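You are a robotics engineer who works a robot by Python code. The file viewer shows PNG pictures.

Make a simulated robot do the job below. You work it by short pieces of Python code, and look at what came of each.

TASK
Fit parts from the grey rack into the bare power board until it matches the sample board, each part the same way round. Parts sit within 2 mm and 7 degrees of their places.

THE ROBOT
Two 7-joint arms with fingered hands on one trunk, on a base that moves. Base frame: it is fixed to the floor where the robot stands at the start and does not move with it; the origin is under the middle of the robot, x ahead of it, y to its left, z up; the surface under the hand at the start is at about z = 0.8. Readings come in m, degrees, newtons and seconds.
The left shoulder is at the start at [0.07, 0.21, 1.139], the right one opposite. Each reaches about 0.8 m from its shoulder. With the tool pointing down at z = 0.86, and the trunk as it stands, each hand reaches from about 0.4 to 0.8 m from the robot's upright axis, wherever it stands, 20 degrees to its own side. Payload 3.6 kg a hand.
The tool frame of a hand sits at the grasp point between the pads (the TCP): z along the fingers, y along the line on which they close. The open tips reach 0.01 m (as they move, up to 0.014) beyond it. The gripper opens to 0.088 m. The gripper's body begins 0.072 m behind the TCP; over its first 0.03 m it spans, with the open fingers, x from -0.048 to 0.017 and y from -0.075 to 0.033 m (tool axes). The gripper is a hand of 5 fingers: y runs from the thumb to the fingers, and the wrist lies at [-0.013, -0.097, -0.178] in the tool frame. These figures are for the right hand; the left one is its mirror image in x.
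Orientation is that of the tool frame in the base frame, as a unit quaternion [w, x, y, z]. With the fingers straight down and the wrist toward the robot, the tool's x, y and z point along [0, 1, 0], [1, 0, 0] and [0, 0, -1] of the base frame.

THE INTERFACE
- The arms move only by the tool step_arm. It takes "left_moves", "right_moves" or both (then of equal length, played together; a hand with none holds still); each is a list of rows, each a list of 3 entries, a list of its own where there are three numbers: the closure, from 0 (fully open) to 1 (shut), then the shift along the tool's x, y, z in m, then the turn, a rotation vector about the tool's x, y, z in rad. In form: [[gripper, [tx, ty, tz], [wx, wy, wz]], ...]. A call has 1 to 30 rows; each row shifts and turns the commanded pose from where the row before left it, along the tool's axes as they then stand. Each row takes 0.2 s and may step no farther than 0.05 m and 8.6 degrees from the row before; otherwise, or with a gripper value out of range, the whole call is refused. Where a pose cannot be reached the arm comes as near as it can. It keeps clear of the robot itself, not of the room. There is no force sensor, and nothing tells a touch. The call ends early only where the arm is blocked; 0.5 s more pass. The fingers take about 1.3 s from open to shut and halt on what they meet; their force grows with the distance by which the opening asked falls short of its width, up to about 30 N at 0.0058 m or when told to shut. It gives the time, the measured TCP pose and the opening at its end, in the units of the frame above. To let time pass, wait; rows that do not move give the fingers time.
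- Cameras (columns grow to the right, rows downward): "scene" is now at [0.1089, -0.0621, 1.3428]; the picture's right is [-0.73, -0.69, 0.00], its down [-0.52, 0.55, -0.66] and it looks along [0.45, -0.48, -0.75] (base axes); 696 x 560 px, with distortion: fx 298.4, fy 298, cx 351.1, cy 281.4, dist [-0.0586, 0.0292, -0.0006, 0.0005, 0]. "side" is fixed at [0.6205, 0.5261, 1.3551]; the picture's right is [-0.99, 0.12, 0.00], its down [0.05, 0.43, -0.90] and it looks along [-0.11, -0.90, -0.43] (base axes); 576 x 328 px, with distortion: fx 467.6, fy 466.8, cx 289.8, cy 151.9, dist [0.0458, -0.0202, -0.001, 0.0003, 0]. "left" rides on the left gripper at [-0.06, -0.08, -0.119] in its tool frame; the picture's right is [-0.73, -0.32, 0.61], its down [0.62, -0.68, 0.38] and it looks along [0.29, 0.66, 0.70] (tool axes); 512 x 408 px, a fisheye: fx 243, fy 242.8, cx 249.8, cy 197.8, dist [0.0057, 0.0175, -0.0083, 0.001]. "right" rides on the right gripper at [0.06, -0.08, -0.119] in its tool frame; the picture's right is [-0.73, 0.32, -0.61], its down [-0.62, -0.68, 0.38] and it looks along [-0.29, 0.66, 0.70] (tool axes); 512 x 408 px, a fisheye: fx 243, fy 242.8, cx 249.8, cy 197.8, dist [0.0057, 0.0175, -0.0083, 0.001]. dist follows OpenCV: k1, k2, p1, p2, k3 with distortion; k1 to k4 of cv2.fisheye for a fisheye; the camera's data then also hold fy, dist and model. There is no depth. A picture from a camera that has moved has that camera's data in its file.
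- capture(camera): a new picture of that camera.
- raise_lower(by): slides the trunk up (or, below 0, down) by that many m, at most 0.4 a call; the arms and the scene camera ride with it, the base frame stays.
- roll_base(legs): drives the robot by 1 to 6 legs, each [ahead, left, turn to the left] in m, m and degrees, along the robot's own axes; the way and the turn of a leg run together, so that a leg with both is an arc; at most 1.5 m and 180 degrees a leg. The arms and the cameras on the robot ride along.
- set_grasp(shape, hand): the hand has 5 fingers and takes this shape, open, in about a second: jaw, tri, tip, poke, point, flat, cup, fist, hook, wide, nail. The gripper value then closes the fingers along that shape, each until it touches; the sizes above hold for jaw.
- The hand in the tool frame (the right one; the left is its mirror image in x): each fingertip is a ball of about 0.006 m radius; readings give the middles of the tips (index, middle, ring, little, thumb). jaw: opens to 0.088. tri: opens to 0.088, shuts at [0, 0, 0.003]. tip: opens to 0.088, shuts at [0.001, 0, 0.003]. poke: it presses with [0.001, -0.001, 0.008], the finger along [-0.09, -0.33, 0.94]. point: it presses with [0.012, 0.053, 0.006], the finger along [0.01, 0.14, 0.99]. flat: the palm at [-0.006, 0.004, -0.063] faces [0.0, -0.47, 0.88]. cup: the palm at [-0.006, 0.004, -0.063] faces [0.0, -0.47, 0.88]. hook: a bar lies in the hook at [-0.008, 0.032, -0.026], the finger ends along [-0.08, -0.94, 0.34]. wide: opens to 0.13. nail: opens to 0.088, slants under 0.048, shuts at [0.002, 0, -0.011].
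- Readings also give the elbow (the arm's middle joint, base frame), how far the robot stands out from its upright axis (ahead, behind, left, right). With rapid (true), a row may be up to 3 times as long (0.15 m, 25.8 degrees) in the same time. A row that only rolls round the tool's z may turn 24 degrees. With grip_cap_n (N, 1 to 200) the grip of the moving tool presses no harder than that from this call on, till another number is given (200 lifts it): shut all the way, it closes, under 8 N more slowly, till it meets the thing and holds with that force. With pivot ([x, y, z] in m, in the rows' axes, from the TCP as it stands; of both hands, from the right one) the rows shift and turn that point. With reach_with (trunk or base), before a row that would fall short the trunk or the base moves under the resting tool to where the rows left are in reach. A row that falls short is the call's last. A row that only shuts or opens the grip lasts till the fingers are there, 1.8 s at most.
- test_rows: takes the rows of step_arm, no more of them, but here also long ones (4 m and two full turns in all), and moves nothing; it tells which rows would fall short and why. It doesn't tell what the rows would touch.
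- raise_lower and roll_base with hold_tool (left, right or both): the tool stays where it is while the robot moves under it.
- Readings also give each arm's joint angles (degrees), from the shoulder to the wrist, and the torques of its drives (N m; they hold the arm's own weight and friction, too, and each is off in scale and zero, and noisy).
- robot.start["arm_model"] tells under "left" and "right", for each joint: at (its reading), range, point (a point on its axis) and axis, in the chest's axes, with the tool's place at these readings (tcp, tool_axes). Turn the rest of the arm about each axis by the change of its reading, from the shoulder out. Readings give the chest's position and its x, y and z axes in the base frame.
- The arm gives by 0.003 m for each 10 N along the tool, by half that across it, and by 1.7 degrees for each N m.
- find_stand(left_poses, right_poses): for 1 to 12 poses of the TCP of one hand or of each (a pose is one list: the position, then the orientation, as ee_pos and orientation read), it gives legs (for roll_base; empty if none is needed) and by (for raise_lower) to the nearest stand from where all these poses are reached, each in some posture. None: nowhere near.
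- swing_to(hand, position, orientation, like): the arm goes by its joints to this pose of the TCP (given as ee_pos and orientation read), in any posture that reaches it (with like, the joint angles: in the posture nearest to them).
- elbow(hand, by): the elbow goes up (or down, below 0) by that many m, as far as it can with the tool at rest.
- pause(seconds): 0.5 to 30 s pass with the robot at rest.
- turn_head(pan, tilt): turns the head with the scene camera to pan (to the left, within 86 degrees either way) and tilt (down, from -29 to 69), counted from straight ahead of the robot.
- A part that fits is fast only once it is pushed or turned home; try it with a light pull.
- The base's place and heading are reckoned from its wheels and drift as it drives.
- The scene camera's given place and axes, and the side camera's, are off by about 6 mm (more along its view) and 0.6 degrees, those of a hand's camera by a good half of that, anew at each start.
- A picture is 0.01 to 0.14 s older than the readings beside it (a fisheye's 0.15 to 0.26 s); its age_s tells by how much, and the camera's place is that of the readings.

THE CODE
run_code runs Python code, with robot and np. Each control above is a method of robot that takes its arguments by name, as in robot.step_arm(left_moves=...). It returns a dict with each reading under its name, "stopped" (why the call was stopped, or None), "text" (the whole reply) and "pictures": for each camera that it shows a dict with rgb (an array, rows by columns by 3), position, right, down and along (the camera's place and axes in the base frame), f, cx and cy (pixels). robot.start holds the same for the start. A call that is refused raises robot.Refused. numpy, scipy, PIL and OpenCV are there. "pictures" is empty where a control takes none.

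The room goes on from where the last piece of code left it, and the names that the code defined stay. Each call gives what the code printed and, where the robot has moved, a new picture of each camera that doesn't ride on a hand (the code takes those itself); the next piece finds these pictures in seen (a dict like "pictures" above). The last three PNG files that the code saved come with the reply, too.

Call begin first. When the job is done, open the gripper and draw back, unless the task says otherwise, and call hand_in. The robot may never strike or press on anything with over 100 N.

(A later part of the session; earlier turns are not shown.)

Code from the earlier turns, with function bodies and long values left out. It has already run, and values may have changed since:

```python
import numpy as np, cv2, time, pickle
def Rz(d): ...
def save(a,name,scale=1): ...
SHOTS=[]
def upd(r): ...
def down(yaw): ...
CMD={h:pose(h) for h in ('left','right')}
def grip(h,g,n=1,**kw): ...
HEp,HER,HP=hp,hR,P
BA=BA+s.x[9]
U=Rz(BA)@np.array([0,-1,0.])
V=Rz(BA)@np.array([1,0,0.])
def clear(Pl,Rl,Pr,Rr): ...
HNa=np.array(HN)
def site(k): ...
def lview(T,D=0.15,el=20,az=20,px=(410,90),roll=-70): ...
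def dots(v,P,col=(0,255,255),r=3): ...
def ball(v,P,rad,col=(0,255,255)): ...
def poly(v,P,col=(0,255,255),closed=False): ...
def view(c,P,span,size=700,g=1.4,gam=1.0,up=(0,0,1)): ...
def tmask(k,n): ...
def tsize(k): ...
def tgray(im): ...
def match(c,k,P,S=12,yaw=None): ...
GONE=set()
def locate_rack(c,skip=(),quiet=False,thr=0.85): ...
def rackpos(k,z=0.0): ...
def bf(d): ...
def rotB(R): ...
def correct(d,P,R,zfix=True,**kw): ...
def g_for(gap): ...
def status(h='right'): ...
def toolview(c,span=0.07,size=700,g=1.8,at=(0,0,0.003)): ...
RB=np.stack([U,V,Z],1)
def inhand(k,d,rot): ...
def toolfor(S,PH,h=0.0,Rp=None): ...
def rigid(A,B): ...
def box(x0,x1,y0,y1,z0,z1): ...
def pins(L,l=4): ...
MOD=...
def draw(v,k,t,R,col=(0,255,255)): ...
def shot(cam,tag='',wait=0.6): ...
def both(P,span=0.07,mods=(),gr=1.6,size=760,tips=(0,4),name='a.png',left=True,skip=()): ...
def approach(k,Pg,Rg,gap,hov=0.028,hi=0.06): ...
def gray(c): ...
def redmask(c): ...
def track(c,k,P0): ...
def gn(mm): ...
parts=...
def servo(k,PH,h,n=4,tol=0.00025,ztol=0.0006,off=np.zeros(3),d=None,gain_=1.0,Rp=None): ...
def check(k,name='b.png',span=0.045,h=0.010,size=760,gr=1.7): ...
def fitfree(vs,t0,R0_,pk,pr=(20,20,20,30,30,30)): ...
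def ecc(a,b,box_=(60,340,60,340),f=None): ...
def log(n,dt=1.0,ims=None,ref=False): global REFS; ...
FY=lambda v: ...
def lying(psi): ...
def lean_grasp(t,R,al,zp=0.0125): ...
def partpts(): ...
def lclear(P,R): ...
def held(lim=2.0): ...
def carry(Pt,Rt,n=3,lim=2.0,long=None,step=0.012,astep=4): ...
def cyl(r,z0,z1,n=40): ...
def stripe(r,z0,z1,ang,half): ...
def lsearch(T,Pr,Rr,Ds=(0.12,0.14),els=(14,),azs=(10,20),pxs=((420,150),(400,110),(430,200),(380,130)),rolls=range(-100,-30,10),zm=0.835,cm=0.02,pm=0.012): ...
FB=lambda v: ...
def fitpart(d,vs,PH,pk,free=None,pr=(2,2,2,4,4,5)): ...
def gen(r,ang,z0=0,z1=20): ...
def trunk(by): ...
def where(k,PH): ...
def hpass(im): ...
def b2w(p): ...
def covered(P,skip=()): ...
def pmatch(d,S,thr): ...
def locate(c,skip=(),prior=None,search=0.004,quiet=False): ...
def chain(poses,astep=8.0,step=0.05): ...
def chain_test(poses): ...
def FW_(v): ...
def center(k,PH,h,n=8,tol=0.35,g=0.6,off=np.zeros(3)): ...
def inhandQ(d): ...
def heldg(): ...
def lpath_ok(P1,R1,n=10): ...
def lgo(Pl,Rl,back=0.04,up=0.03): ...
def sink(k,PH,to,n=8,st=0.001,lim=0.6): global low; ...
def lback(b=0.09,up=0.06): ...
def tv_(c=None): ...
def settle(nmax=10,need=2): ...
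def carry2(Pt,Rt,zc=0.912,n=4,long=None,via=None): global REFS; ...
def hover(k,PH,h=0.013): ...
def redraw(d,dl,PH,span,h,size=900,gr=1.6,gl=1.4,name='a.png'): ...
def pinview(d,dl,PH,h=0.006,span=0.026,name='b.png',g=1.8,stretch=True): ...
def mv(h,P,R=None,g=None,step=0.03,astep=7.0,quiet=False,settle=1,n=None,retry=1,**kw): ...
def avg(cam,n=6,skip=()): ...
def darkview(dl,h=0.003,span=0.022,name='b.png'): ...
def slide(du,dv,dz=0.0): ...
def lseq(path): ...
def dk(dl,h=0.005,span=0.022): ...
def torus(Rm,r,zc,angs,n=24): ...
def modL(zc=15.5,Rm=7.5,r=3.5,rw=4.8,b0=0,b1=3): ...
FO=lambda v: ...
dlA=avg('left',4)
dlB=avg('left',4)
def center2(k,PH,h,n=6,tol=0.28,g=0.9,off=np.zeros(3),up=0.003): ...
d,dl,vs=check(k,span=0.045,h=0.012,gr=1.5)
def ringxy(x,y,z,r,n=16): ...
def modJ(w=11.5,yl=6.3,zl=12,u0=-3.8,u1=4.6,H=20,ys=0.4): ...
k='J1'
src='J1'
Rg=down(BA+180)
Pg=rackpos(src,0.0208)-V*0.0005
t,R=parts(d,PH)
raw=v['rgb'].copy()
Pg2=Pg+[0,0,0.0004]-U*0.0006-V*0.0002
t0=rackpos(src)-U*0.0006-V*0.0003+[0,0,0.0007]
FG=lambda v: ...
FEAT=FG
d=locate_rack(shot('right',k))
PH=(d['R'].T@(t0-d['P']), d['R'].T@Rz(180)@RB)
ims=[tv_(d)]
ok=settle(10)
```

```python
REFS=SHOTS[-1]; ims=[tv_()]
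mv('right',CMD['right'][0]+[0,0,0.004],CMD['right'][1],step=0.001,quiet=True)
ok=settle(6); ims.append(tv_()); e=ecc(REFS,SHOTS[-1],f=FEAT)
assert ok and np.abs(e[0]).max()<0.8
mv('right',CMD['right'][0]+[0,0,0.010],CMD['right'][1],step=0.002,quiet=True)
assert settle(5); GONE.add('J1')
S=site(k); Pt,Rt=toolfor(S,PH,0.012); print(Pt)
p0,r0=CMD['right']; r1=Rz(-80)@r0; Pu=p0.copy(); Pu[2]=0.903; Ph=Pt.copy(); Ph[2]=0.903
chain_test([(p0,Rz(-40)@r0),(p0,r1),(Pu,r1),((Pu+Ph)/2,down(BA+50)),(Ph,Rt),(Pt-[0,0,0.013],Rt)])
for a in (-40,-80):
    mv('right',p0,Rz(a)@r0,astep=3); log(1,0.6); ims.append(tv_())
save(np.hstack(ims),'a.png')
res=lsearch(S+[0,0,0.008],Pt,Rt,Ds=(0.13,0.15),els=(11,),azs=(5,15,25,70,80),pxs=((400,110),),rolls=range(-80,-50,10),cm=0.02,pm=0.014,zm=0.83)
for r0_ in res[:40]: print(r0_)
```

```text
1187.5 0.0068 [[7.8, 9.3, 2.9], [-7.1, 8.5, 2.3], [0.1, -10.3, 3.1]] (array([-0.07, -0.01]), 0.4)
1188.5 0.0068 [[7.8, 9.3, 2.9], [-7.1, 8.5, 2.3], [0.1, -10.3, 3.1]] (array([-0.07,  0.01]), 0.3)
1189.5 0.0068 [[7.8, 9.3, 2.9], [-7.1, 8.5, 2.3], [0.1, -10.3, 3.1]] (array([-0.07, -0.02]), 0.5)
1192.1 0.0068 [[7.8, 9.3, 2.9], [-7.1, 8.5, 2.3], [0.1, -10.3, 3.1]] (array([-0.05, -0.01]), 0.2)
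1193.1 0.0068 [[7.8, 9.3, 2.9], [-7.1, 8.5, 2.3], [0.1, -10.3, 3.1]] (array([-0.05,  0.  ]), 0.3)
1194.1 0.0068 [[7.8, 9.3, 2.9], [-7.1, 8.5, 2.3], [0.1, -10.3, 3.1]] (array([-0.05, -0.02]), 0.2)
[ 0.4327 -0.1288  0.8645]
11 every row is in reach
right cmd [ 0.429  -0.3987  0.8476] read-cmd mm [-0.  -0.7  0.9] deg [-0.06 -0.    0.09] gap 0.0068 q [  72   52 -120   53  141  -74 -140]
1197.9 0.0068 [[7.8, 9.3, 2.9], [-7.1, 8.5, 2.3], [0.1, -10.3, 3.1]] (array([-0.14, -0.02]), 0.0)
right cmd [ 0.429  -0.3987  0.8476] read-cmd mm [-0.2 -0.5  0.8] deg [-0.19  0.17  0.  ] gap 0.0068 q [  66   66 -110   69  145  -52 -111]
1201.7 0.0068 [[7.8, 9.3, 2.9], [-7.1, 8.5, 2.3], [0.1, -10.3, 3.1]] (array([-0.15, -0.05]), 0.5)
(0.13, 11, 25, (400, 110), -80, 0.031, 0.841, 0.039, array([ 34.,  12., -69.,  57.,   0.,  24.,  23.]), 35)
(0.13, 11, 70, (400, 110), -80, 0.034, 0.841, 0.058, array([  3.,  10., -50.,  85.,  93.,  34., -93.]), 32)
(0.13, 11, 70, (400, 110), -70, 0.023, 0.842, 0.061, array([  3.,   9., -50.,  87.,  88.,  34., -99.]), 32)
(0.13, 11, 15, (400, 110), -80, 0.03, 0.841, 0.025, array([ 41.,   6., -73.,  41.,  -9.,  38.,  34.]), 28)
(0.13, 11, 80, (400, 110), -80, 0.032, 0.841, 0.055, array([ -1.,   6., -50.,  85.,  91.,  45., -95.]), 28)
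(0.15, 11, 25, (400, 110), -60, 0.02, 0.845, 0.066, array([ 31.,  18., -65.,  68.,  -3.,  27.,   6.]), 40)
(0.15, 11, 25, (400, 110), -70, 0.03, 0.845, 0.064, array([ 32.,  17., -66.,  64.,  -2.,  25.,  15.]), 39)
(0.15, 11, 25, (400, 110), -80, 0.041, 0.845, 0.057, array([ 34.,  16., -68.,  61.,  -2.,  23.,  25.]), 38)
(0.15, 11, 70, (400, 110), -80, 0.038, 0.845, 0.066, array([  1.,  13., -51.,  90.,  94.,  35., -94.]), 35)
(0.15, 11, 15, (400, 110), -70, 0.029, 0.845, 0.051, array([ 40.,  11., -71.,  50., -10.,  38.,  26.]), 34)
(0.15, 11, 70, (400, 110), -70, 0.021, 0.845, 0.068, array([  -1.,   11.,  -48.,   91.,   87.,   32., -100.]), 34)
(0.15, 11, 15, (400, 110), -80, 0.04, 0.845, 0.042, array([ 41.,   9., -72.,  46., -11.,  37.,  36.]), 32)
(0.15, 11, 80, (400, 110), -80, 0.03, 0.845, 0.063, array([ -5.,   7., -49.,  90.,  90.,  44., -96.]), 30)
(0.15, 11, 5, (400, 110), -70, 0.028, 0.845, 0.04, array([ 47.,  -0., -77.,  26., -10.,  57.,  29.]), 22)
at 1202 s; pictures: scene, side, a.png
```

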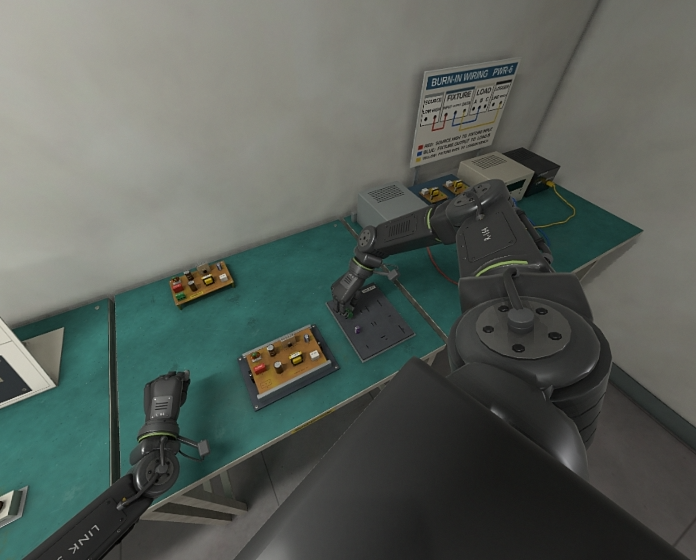

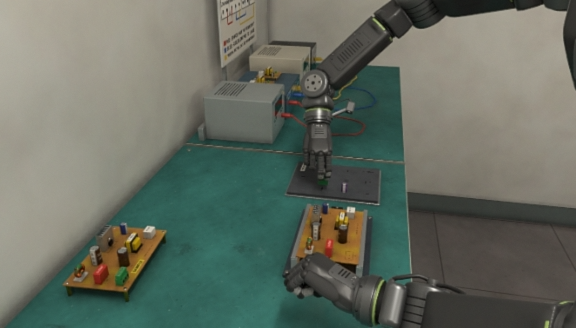

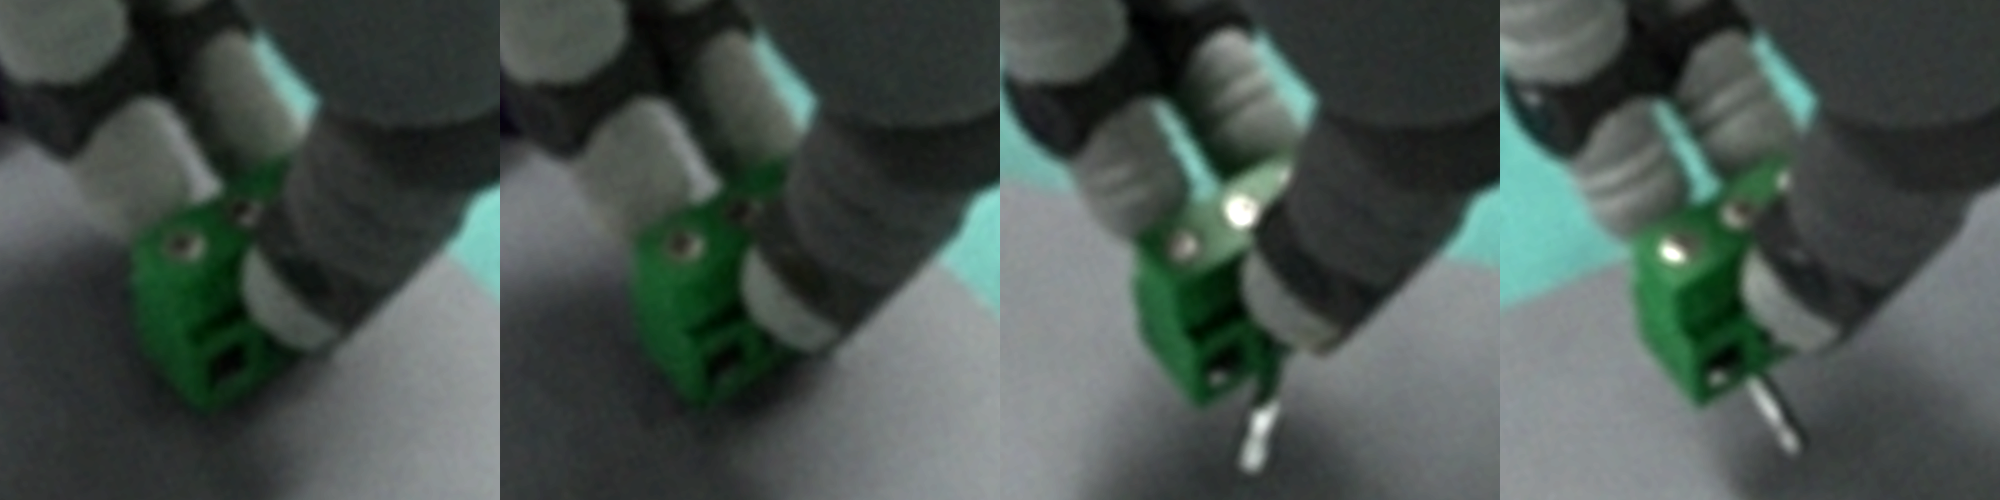

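```python
REFS=SHOTS[-1]
carry2(Pt,Rt,zc=0.903,n=6)
hover(k,PH,0.011); settle(4)
T_=S+[0,0,0.008]
lseq([lview(T_,0.18,14,45,(400,110),-75),lview(T_,0.16,12,30,(400,110),-75),lview(T_,0.15,11,15,(400,110),-75)])
dlA=avg('left',4)
lseq([lview(T_,0.15,13,35,(400,110),-75),lview(T_,0.15,13,55,(400,110),-78),lview(T_,0.135,12,75,(400,110),-80)])
dlB=avg('left',4); d=avg('right',3); status()
t,R=parts(d,PH); print(bf(t-S),rotB(R@RB.T))
vs=[view(d,S+[0,0,0.015],0.042,660,1.6),view(dlA,S+[0,0,0.015],0.042,660,1.3),view(dlB,S+[0,0,0.015],0.042,660,1.3)]
raw=np.hstack([v['rgb'] for v in vs])
for v in vs: draw(v,k,t,R); dots(v,HP[HNa==k],(0,0,255),3)
save(np.vstack([raw,np.hstack([v['rgb'] for v in vs])]),'a.png')
vs+=[dk(dlA,0.006,0.03),dk(dlB,0.006,0.03)]; save(np.hstack([v['rgb'] for v in vs[3:]]),'b.png')
```

```text
clear of left 0.098
  held? 0.0068 [[7.8, 9.3, 2.9], [-7.1, 8.5, 2.3], [0.1, -10.3, 3.1]] (array([ 0.04, -0.  ]), 0.1)
  held? 0.0068 [[7.8, 9.3, 2.9], [-7.1, 8.5, 2.3], [0.1, -10.3, 3.1]] (array([ 0.08, -0.01]), 0.7)
  held? 0.0068 [[7.8, 9.3, 2.9], [-7.1, 8.5, 2.3], [0.1, -10.3, 3.1]] (array([0.03, 0.29]), -0.3)
  held? 0.0068 [[7.8, 9.3, 2.9], [-7.1, 8.5, 2.3], [0.1, -10.3, 3.1]] (array([0.19, 0.5 ]), 1.2)
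  held? 0.0067 [[7.8, 9.3, 2.9], [-7.1, 8.5, 2.3], [0.1, -10.3, 3.1]] (array([0.34, 0.58]), 1.6)
  held? 0.0067 [[7.8, 9.3, 2.9], [-7.1, 8.5, 2.3], [0.1, -10.3, 3.1]] (array([2.47, 1.02]), 14.0)
  held? 0.0067 [[7.8, 9.3, 2.9], [-7.1, 8.5, 2.3], [0.1, -10.3, 3.1]] (array([0.12, 2.5 ]), -12.2)
right n 19 med res 0.17 di [-0.21 -0.98 -1.33  0.06 -0.04  0.2 ]
right cmd [ 0.4323 -0.1265  0.8649] read-cmd mm [ 0.6 -0.7 -0.1] deg [-0.16 -0.37 -0.04] gap 0.0067 q [  77   31 -125  114   24  -78  127]
1222.3 0.0067 [[7.8, 9.3, 2.9], [-7.1, 8.5, 2.3], [0.1, -10.3, 3.1]] (array([0.19, 0.38]), 0.6)
1223.3 0.0067 [[7.8, 9.3, 2.9], [-7.1, 8.5, 2.3], [0.1, -10.3, 3.1]] (array([0.15, 0.35]), 0.4)
1224.3 0.0067 [[7.8, 9.3, 2.9], [-7.1, 8.5, 2.3], [0.1, -10.3, 3.1]] (array([0.16, 0.35]), 0.5)
min clear hand/parts/z [0.051 0.092 0.854]
min clear hand/parts/z [0.039 0.074 0.85 ]
min clear hand/parts/z [0.033 0.046 0.845]
!! off aim [-3.8  6.6  4.2] [0.2 0.2 2.4] [65.3, 9.0, -131.9, 56.5, -104.4, -48.3, 172.0] ['left hand out of reach, approached as far as the arm can: row 4 (row 4: joint 7 at its end (1 is at the shoulder); short by 0.006 m and 2.0 degrees)'] None
Traceback (most recent call last):
  File "code157", line 5, in <module>
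    lseq([lview(T_,0.18,14,45,(400,110),-75),lview(T_,0.16,12,30,(400,110),-75),lview(T_,0.15,11,15,(400,110),-75)])
    ~~~~^^^^^^^^^^^^^^^^^^^^^^^^^^^^^^^^^^^^^^^^^^^^^^^^^^^^^^^^^^^^^^^^^^^^^^^^^^^^^^^^^^^^^^^^^^^^^^^^^^^^^^^^^^^^
  File "code135", line 6, in lseq
    mv('left',P_,R_,step=0.015,astep=5,quiet=True)
    ~~^^^^^^^^^^^^^^^^^^^^^^^^^^^^^^^^^^^^^^^^^^^^
  File "code120", line 11, in mv
    raise RuntimeError('move failed')
RuntimeError: move failed
at 1228 s; pictures: scene, side, c.png
```

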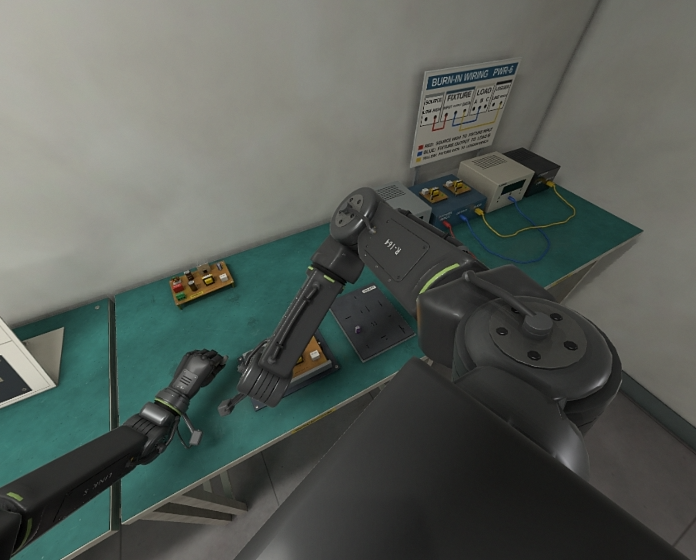

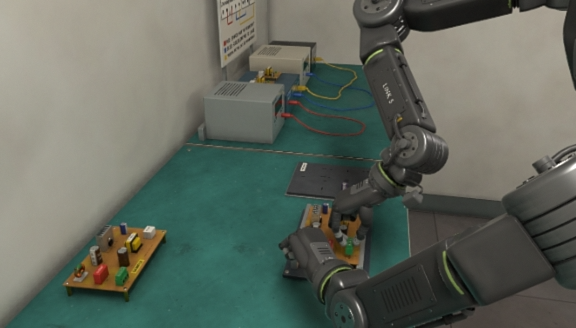

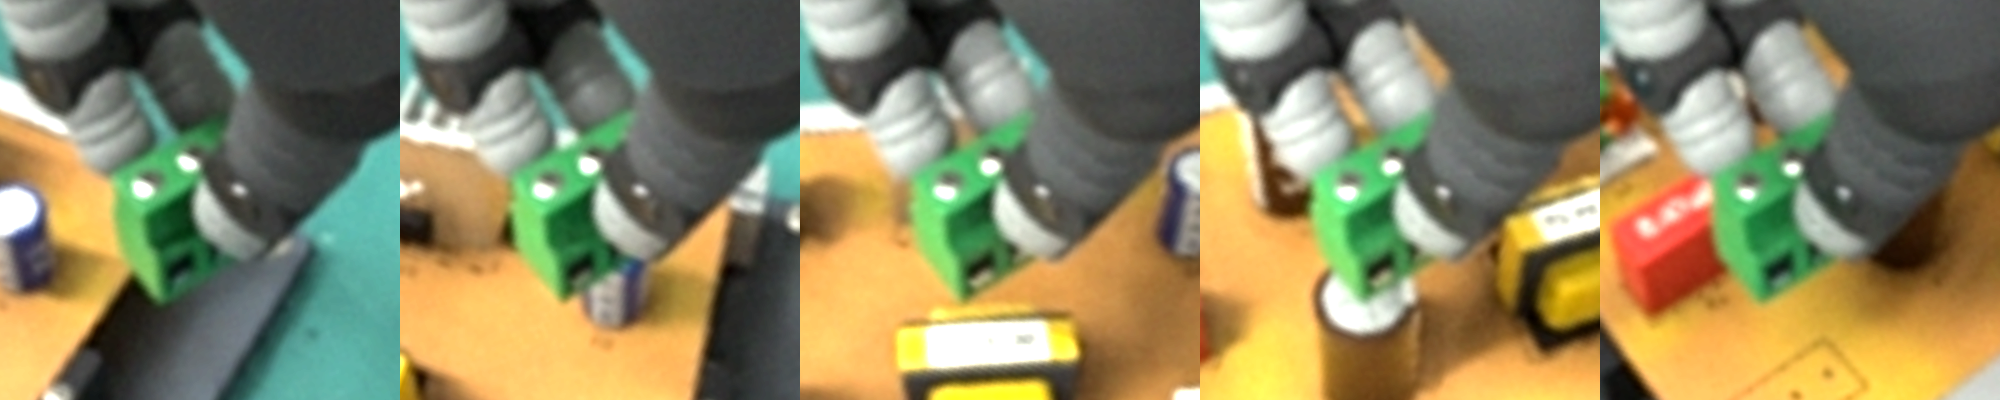

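```python
print(clear(*CMD['left'],*CMD['right']),lclear(*CMD['left']))
dlA=avg('left',4); print('az',np.degrees(np.arctan2(-(dlA['position']-S)@V,-(dlA['position']-S)@U)))
lseq([lview(T_,0.15,13,35,(400,110),-75),lview(T_,0.15,13,55,(400,110),-78),lview(T_,0.135,12,75,(400,110),-80)])
dlB=avg('left',4); d=avg('right',3); status()
t,R=parts(d,PH); print(bf(t-S),rotB(R@RB.T))
vs=[view(d,S+[0,0,0.015],0.042,660,1.6),view(dlA,S+[0,0,0.015],0.042,660,1.3),view(dlB,S+[0,0,0.015],0.042,660,1.3)]
raw=np.hstack([v['rgb'] for v in vs])
for v in vs: draw(v,k,t,R); dots(v,HP[HNa==k],(0,0,255),3)
save(np.vstack([raw,np.hstack([v['rgb'] for v in vs])]),'a.png')
vs+=[dk(dlA,0.006,0.03),dk(dlB,0.006,0.03)]; save(np.hstack([v['rgb'] for v in vs[3:]]),'b.png')
```

```text
(np.float64(0.03240146158707969), np.float64(0.8505012013561247)) 0.053809999071614725
left n 4 med res 0.23 di [-0.68 -0.75 -0.24  0.01 -0.   -0.03]
az 18.778017466914335
min clear hand/parts/z [0.032 0.054 0.851]
min clear hand/parts/z [0.033 0.069 0.851]
min clear hand/parts/z [0.033 0.058 0.843]
left n 6 med res 0.21 di [-0.98 -0.81 -0.26  0.    0.04  0.02]
right n 12 med res 0.17 di [ 0.19 -1.55 -1.26 -0.   -0.01  0.2 ]
gap 0.0067 tips [[7.8, 9.3, 2.9], [-7.1, 8.5, 2.3], [0.1, -10.3, 3.1]]
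[-0.14  0.14 11.32] [ 0.09 -0.06  0.04]
at 1239 s; pictures: scene, side, a.png, b.png
```

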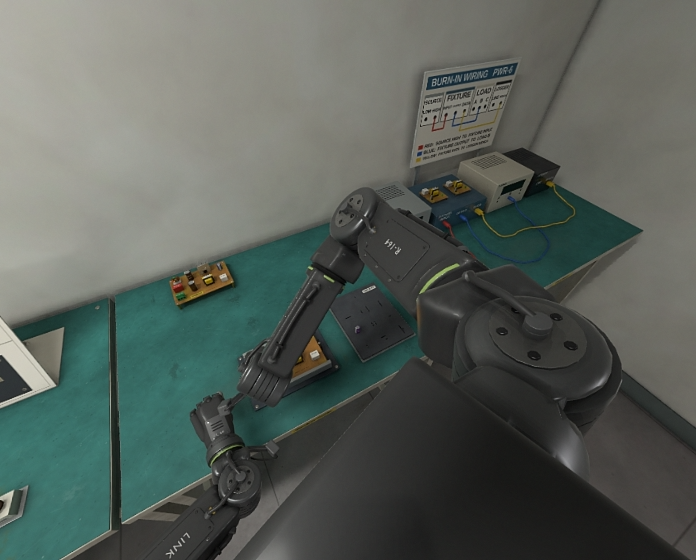

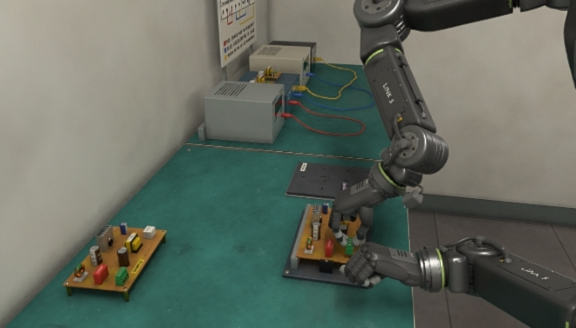

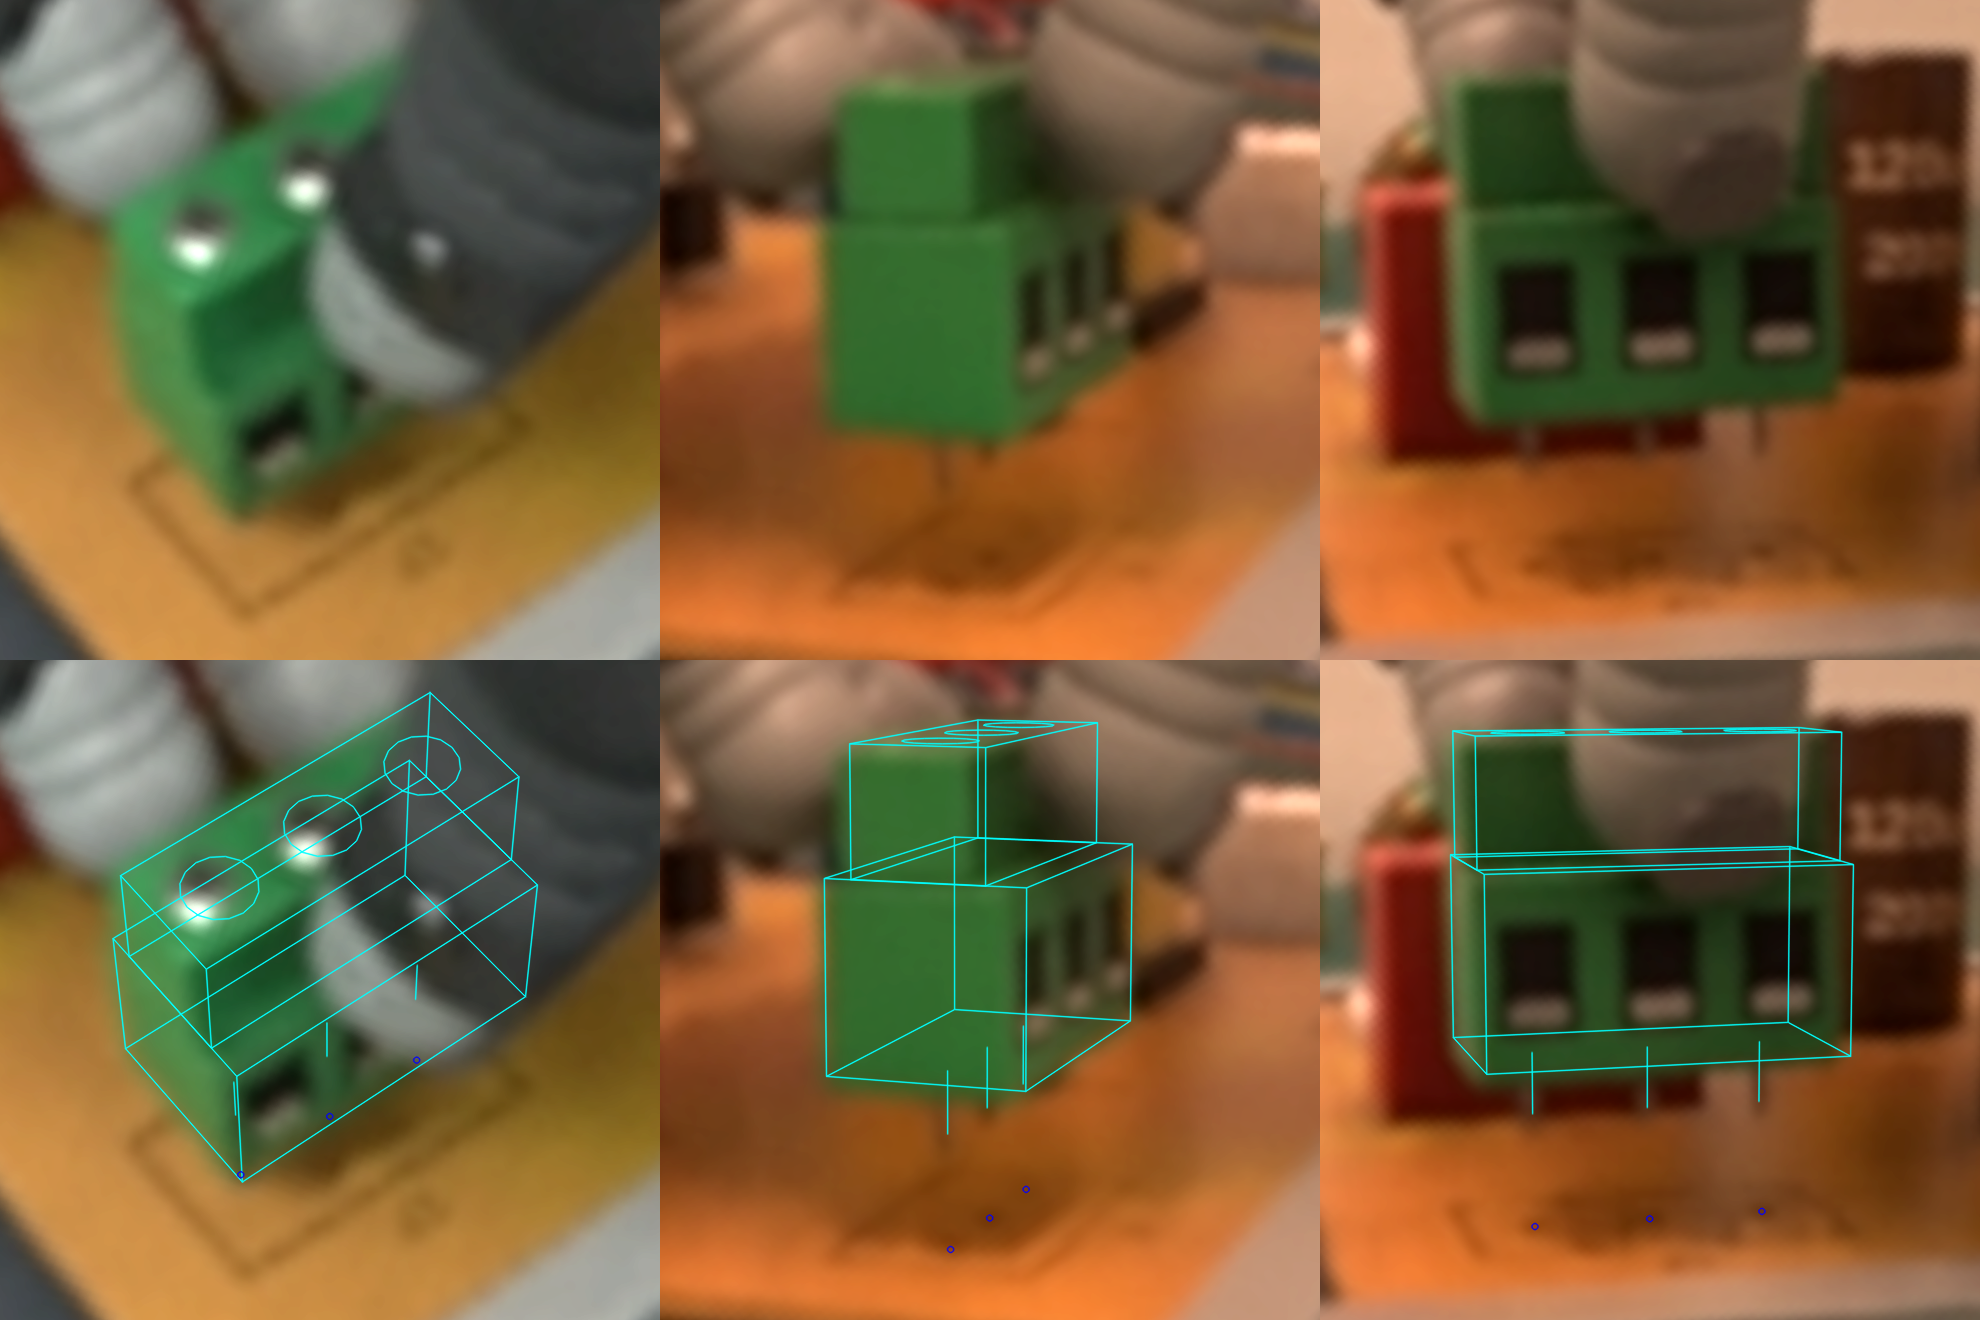

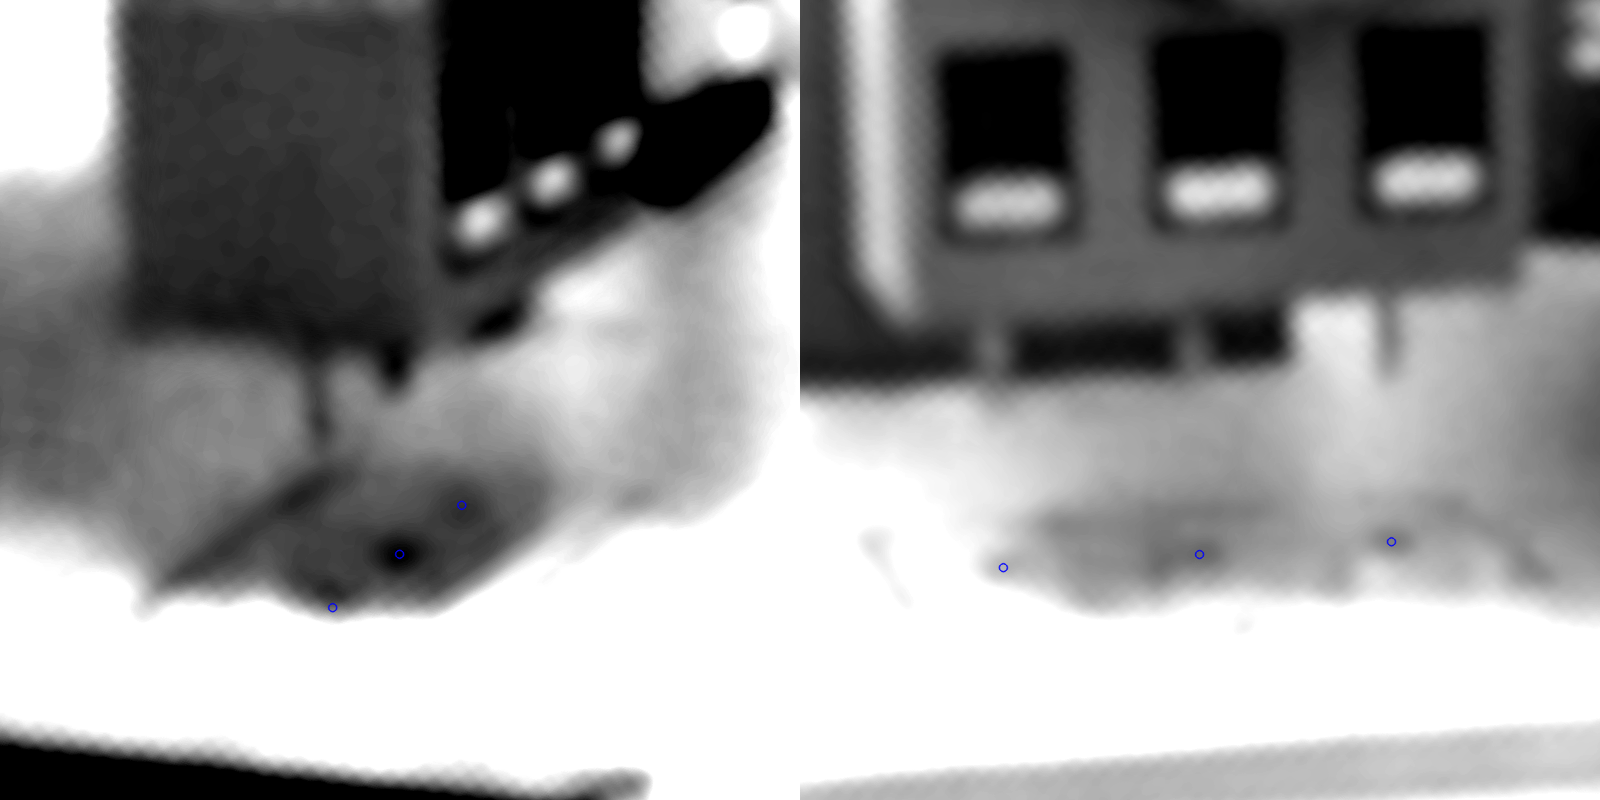

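```python
w_,yl_=11.25,5.85
MOD['J1']=modJ(w=w_,yl=yl_,zl=12.3,u0=-3.3,u1=4.8,H=20,ys=0.75)
pk=[(0,(-7.5,0.75,20),(200,232),6),(0,(0,0.75,20),(304,173),6),(0,(-w_,-yl_,0),(238,522),6),
    (1,((-w_,yl_,0),(-w_,yl_,12)),(160,240),3),(1,((-w_,yl_,0),(-w_,yl_,12)),(167,420),3),(1,((-w_,-yl_,0),(-w_,-yl_,12)),(346,240),4),(1,((-w_,-yl_,0),(-w_,-yl_,12)),(352,440),4),
    (1,((-w_,4.8,12),(-w_,4.8,20)),(178,110),4),(1,((-w_,-3.3,12),(-w_,-3.3,20)),(311,110),4),(1,((-w_,yl_,0),(-w_,-yl_,0)),(180,433),3),(1,((-w_,yl_,0),(-w_,-yl_,0)),(340,446),3),
    (2,((-w_,yl_,0),(-w_,yl_,12)),(127,230),4),(2,((w_,-yl_,0),(w_,-yl_,12)),(519,220),4),(2,((w_,-yl_,0),(w_,-yl_,12)),(521,390),4),(2,((-w_,-yl_,0),(w_,-yl_,0)),(175,424),3),(2,((-w_,-yl_,0),(w_,-yl_,0)),(505,403),3),
    (3,(-7.5,0,-4),(320,449),(3,10)),(3,(0,0,-4),(394,394),(3,10)),
    (4,(-7.5,0,-4),(195,402),(3,12)),(4,(0,0,-4),(392,388),(3,12)),(4,(7.5,0,-4),(589,379),(3,10))]
PH=fitpart(d,vs,PH,pk,pr=(2,2,3,4,4,5))
t,R=parts(d,PH); print(bf(t-S),rotB(R@RB.T))
v3=[view(x,S+[0,0,0.015],0.042,660,g_) for x,g_ in((d,1.6),(dlA,1.3),(dlB,1.3))]
for v in v3: draw(v,k,t,R); dots(v,HP[HNa==k],(0,0,255),3)
save(np.hstack([v['rgb'] for v in v3]),'a.png')
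d=servo(k,PH,0.008,n=1,tol=0.0003,d=d)
d,ok=center2(k,PH,0.0053,n=7,g=0.7)
dl=avg('left',3); t,R=parts(d,PH); v=dk(dl,0.003,0.028); raw=v['rgb'].copy(); draw(v,k,t,R); save(np.hstack([raw,v['rgb']]),'b.png')
```

```text
change [-0.16  0.07 -0.79 -0.58 -1.35 -1.54] sd [0.07 0.11 0.1  0.44 0.4  0.71] res [ 0.4  0.3  0.6 -0.2 -0.7 -0.1  1.1  0.6  0.6 -0.1 -0.6 -1.6  0.3 -0.   0.9 -0.3 -0.3  0.9  0.3  0.1 -1.2 -0.2 -0.7  0.2 -0.2  0.3 -0.2 -1.1 -0.8]
[-0.3   0.21 10.52] [-0.49 -1.41 -1.5 ]
 off [-0.3   0.21  2.52] [-0.49 -1.41 -1.5 ] n 12 gap 0.0067
 off [ 0.85  0.57 -1.05] [ 0.08 -0.08 -0.09] n 12 gap 0.0067
 at [0.8  0.59 6.94] [ 0.08 -0.08 -0.07] n 12 gap 0.0067
 at [ 0.35 -0.26  6.46] [ 0.08 -0.1  -0.14] n 11 gap 0.0067
 at [-1.4   0.27  6.23] [ 0.11 -0.08 -0.07] n 10 gap 0.0067
 at [0.19 0.15 4.53] [ 0.09 -0.05 -0.1 ] n 11 gap 0.0067
 at [0.54 0.25 5.47] [ 0.09 -0.08 -0.08] n 10 gap 0.0067
 at [-0.28 -0.61  6.01] [ 0.09 -0.09 -0.13] n 11 gap 0.0067
 at [-2.03 -0.49  7.56] [ 0.08 -0.1  -0.32] n 7 gap 0.0067
left n 8 med res 0.24 di [-0.83 -1.4  -0.39  0.01  0.05  0.01]
at 1257 s; pictures: scene, side, a.png, b.png
```

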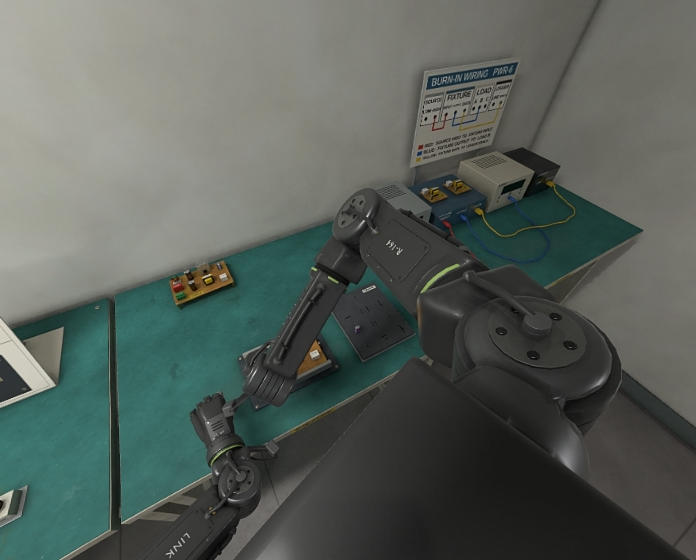

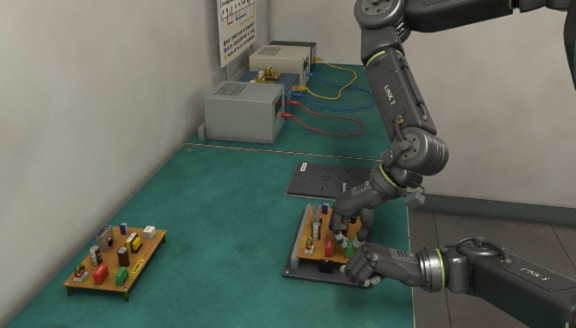

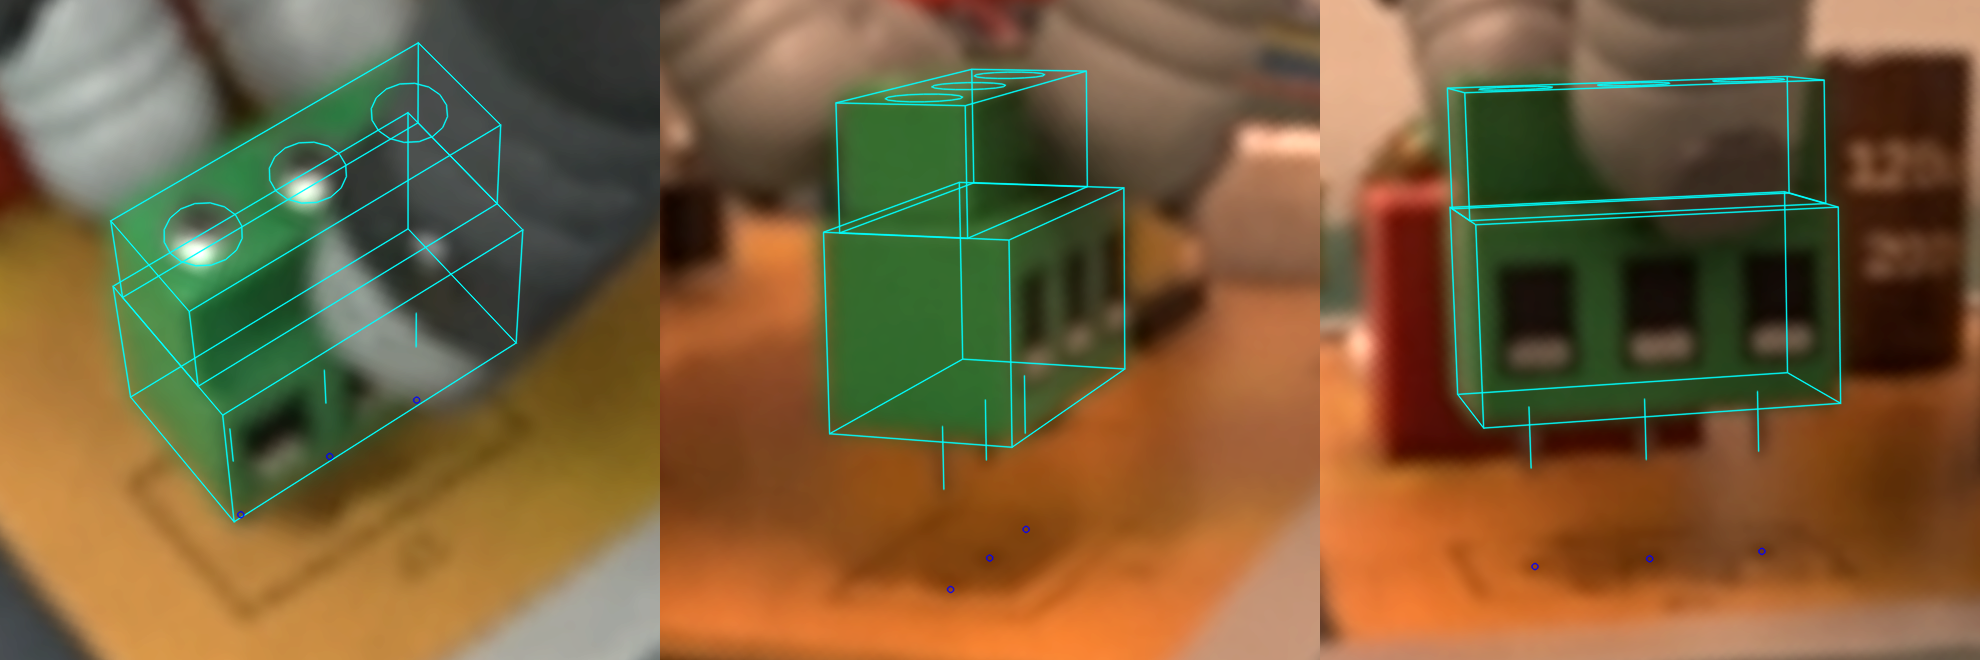

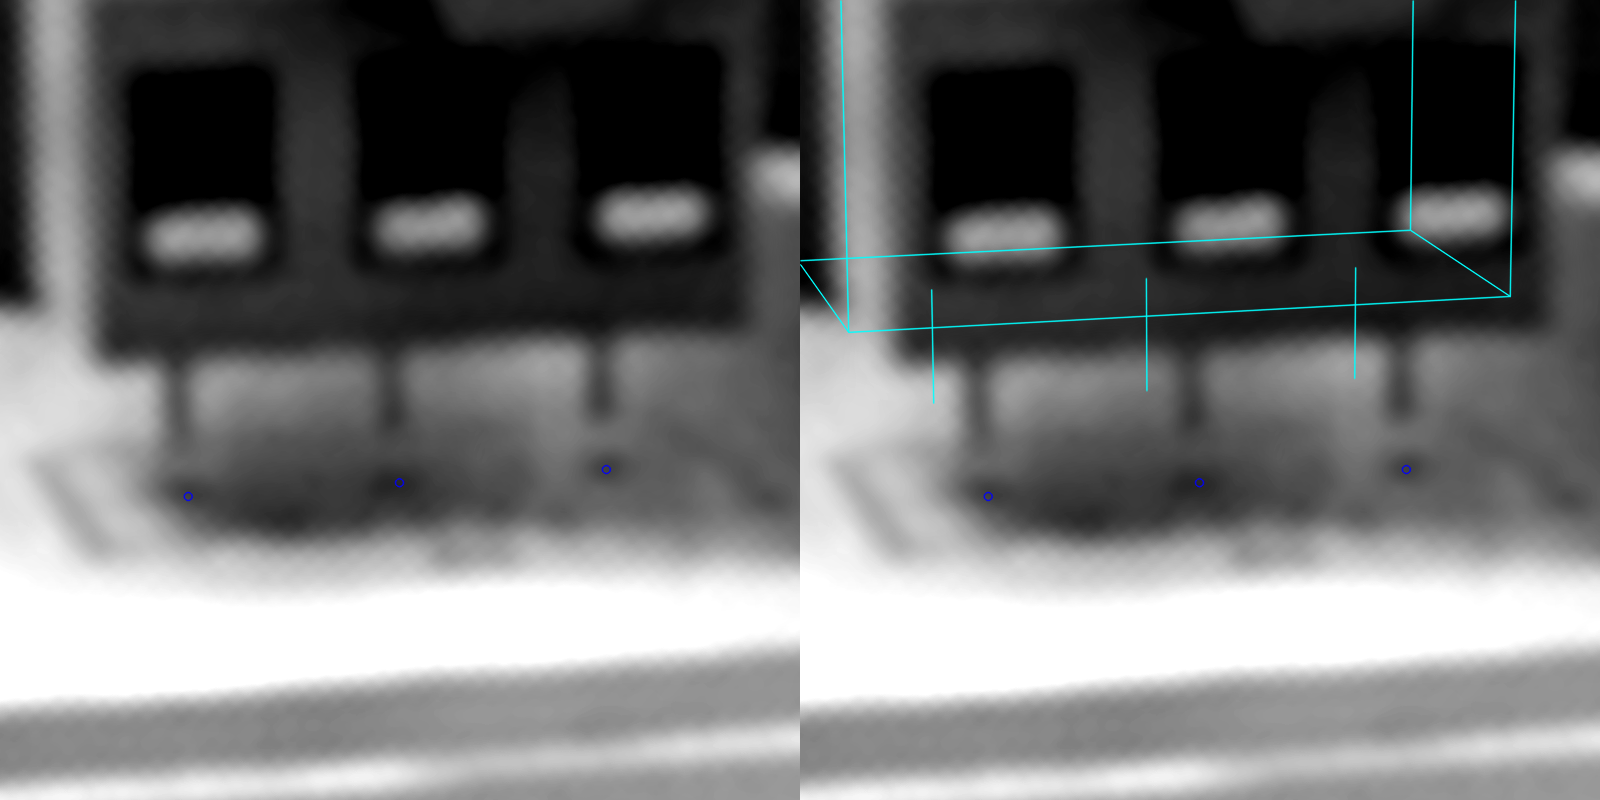

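```python
dlB=dl; d=avg('right',3)
lseq([lview(T_,0.15,13,55,(400,110),-78),lview(T_,0.15,13,38,(400,110),-75),lview(T_,0.145,12,22,(400,110),-75)])
dlA=avg('left',5)
vs=[view(d,S+[0,0,0.010],0.042,700,1.6),view(dlA,S+[0,0,0.010],0.042,700,1.3),view(dlB,S+[0,0,0.010],0.042,700,1.3),dk(dlA,0.003,0.028),dk(dlB,0.003,0.028)]
save(np.hstack([v['rgb'] for v in vs[3:]]),'b.png'); save(np.hstack([v['rgb'] for v in vs[:2]]),'a.png')
save(cv2.resize(d['rgb'],None,fx=2,fy=2,interpolation=cv2.INTER_CUBIC),'c.png')
```

```text
right n 11 med res 0.19 di [-0.2  -1.26 -1.83  0.02 -0.01  0.06]
min clear hand/parts/z [0.034 0.058 0.843]
min clear hand/parts/z [0.035 0.071 0.851]
min clear hand/parts/z [0.032 0.052 0.847]
left n 6 med res 0.22 di [-0.71  0.02  0.04 -0.07  0.04  0.03]
at 1266 s; pictures: scene, side, b.png, a.png, c.png
```

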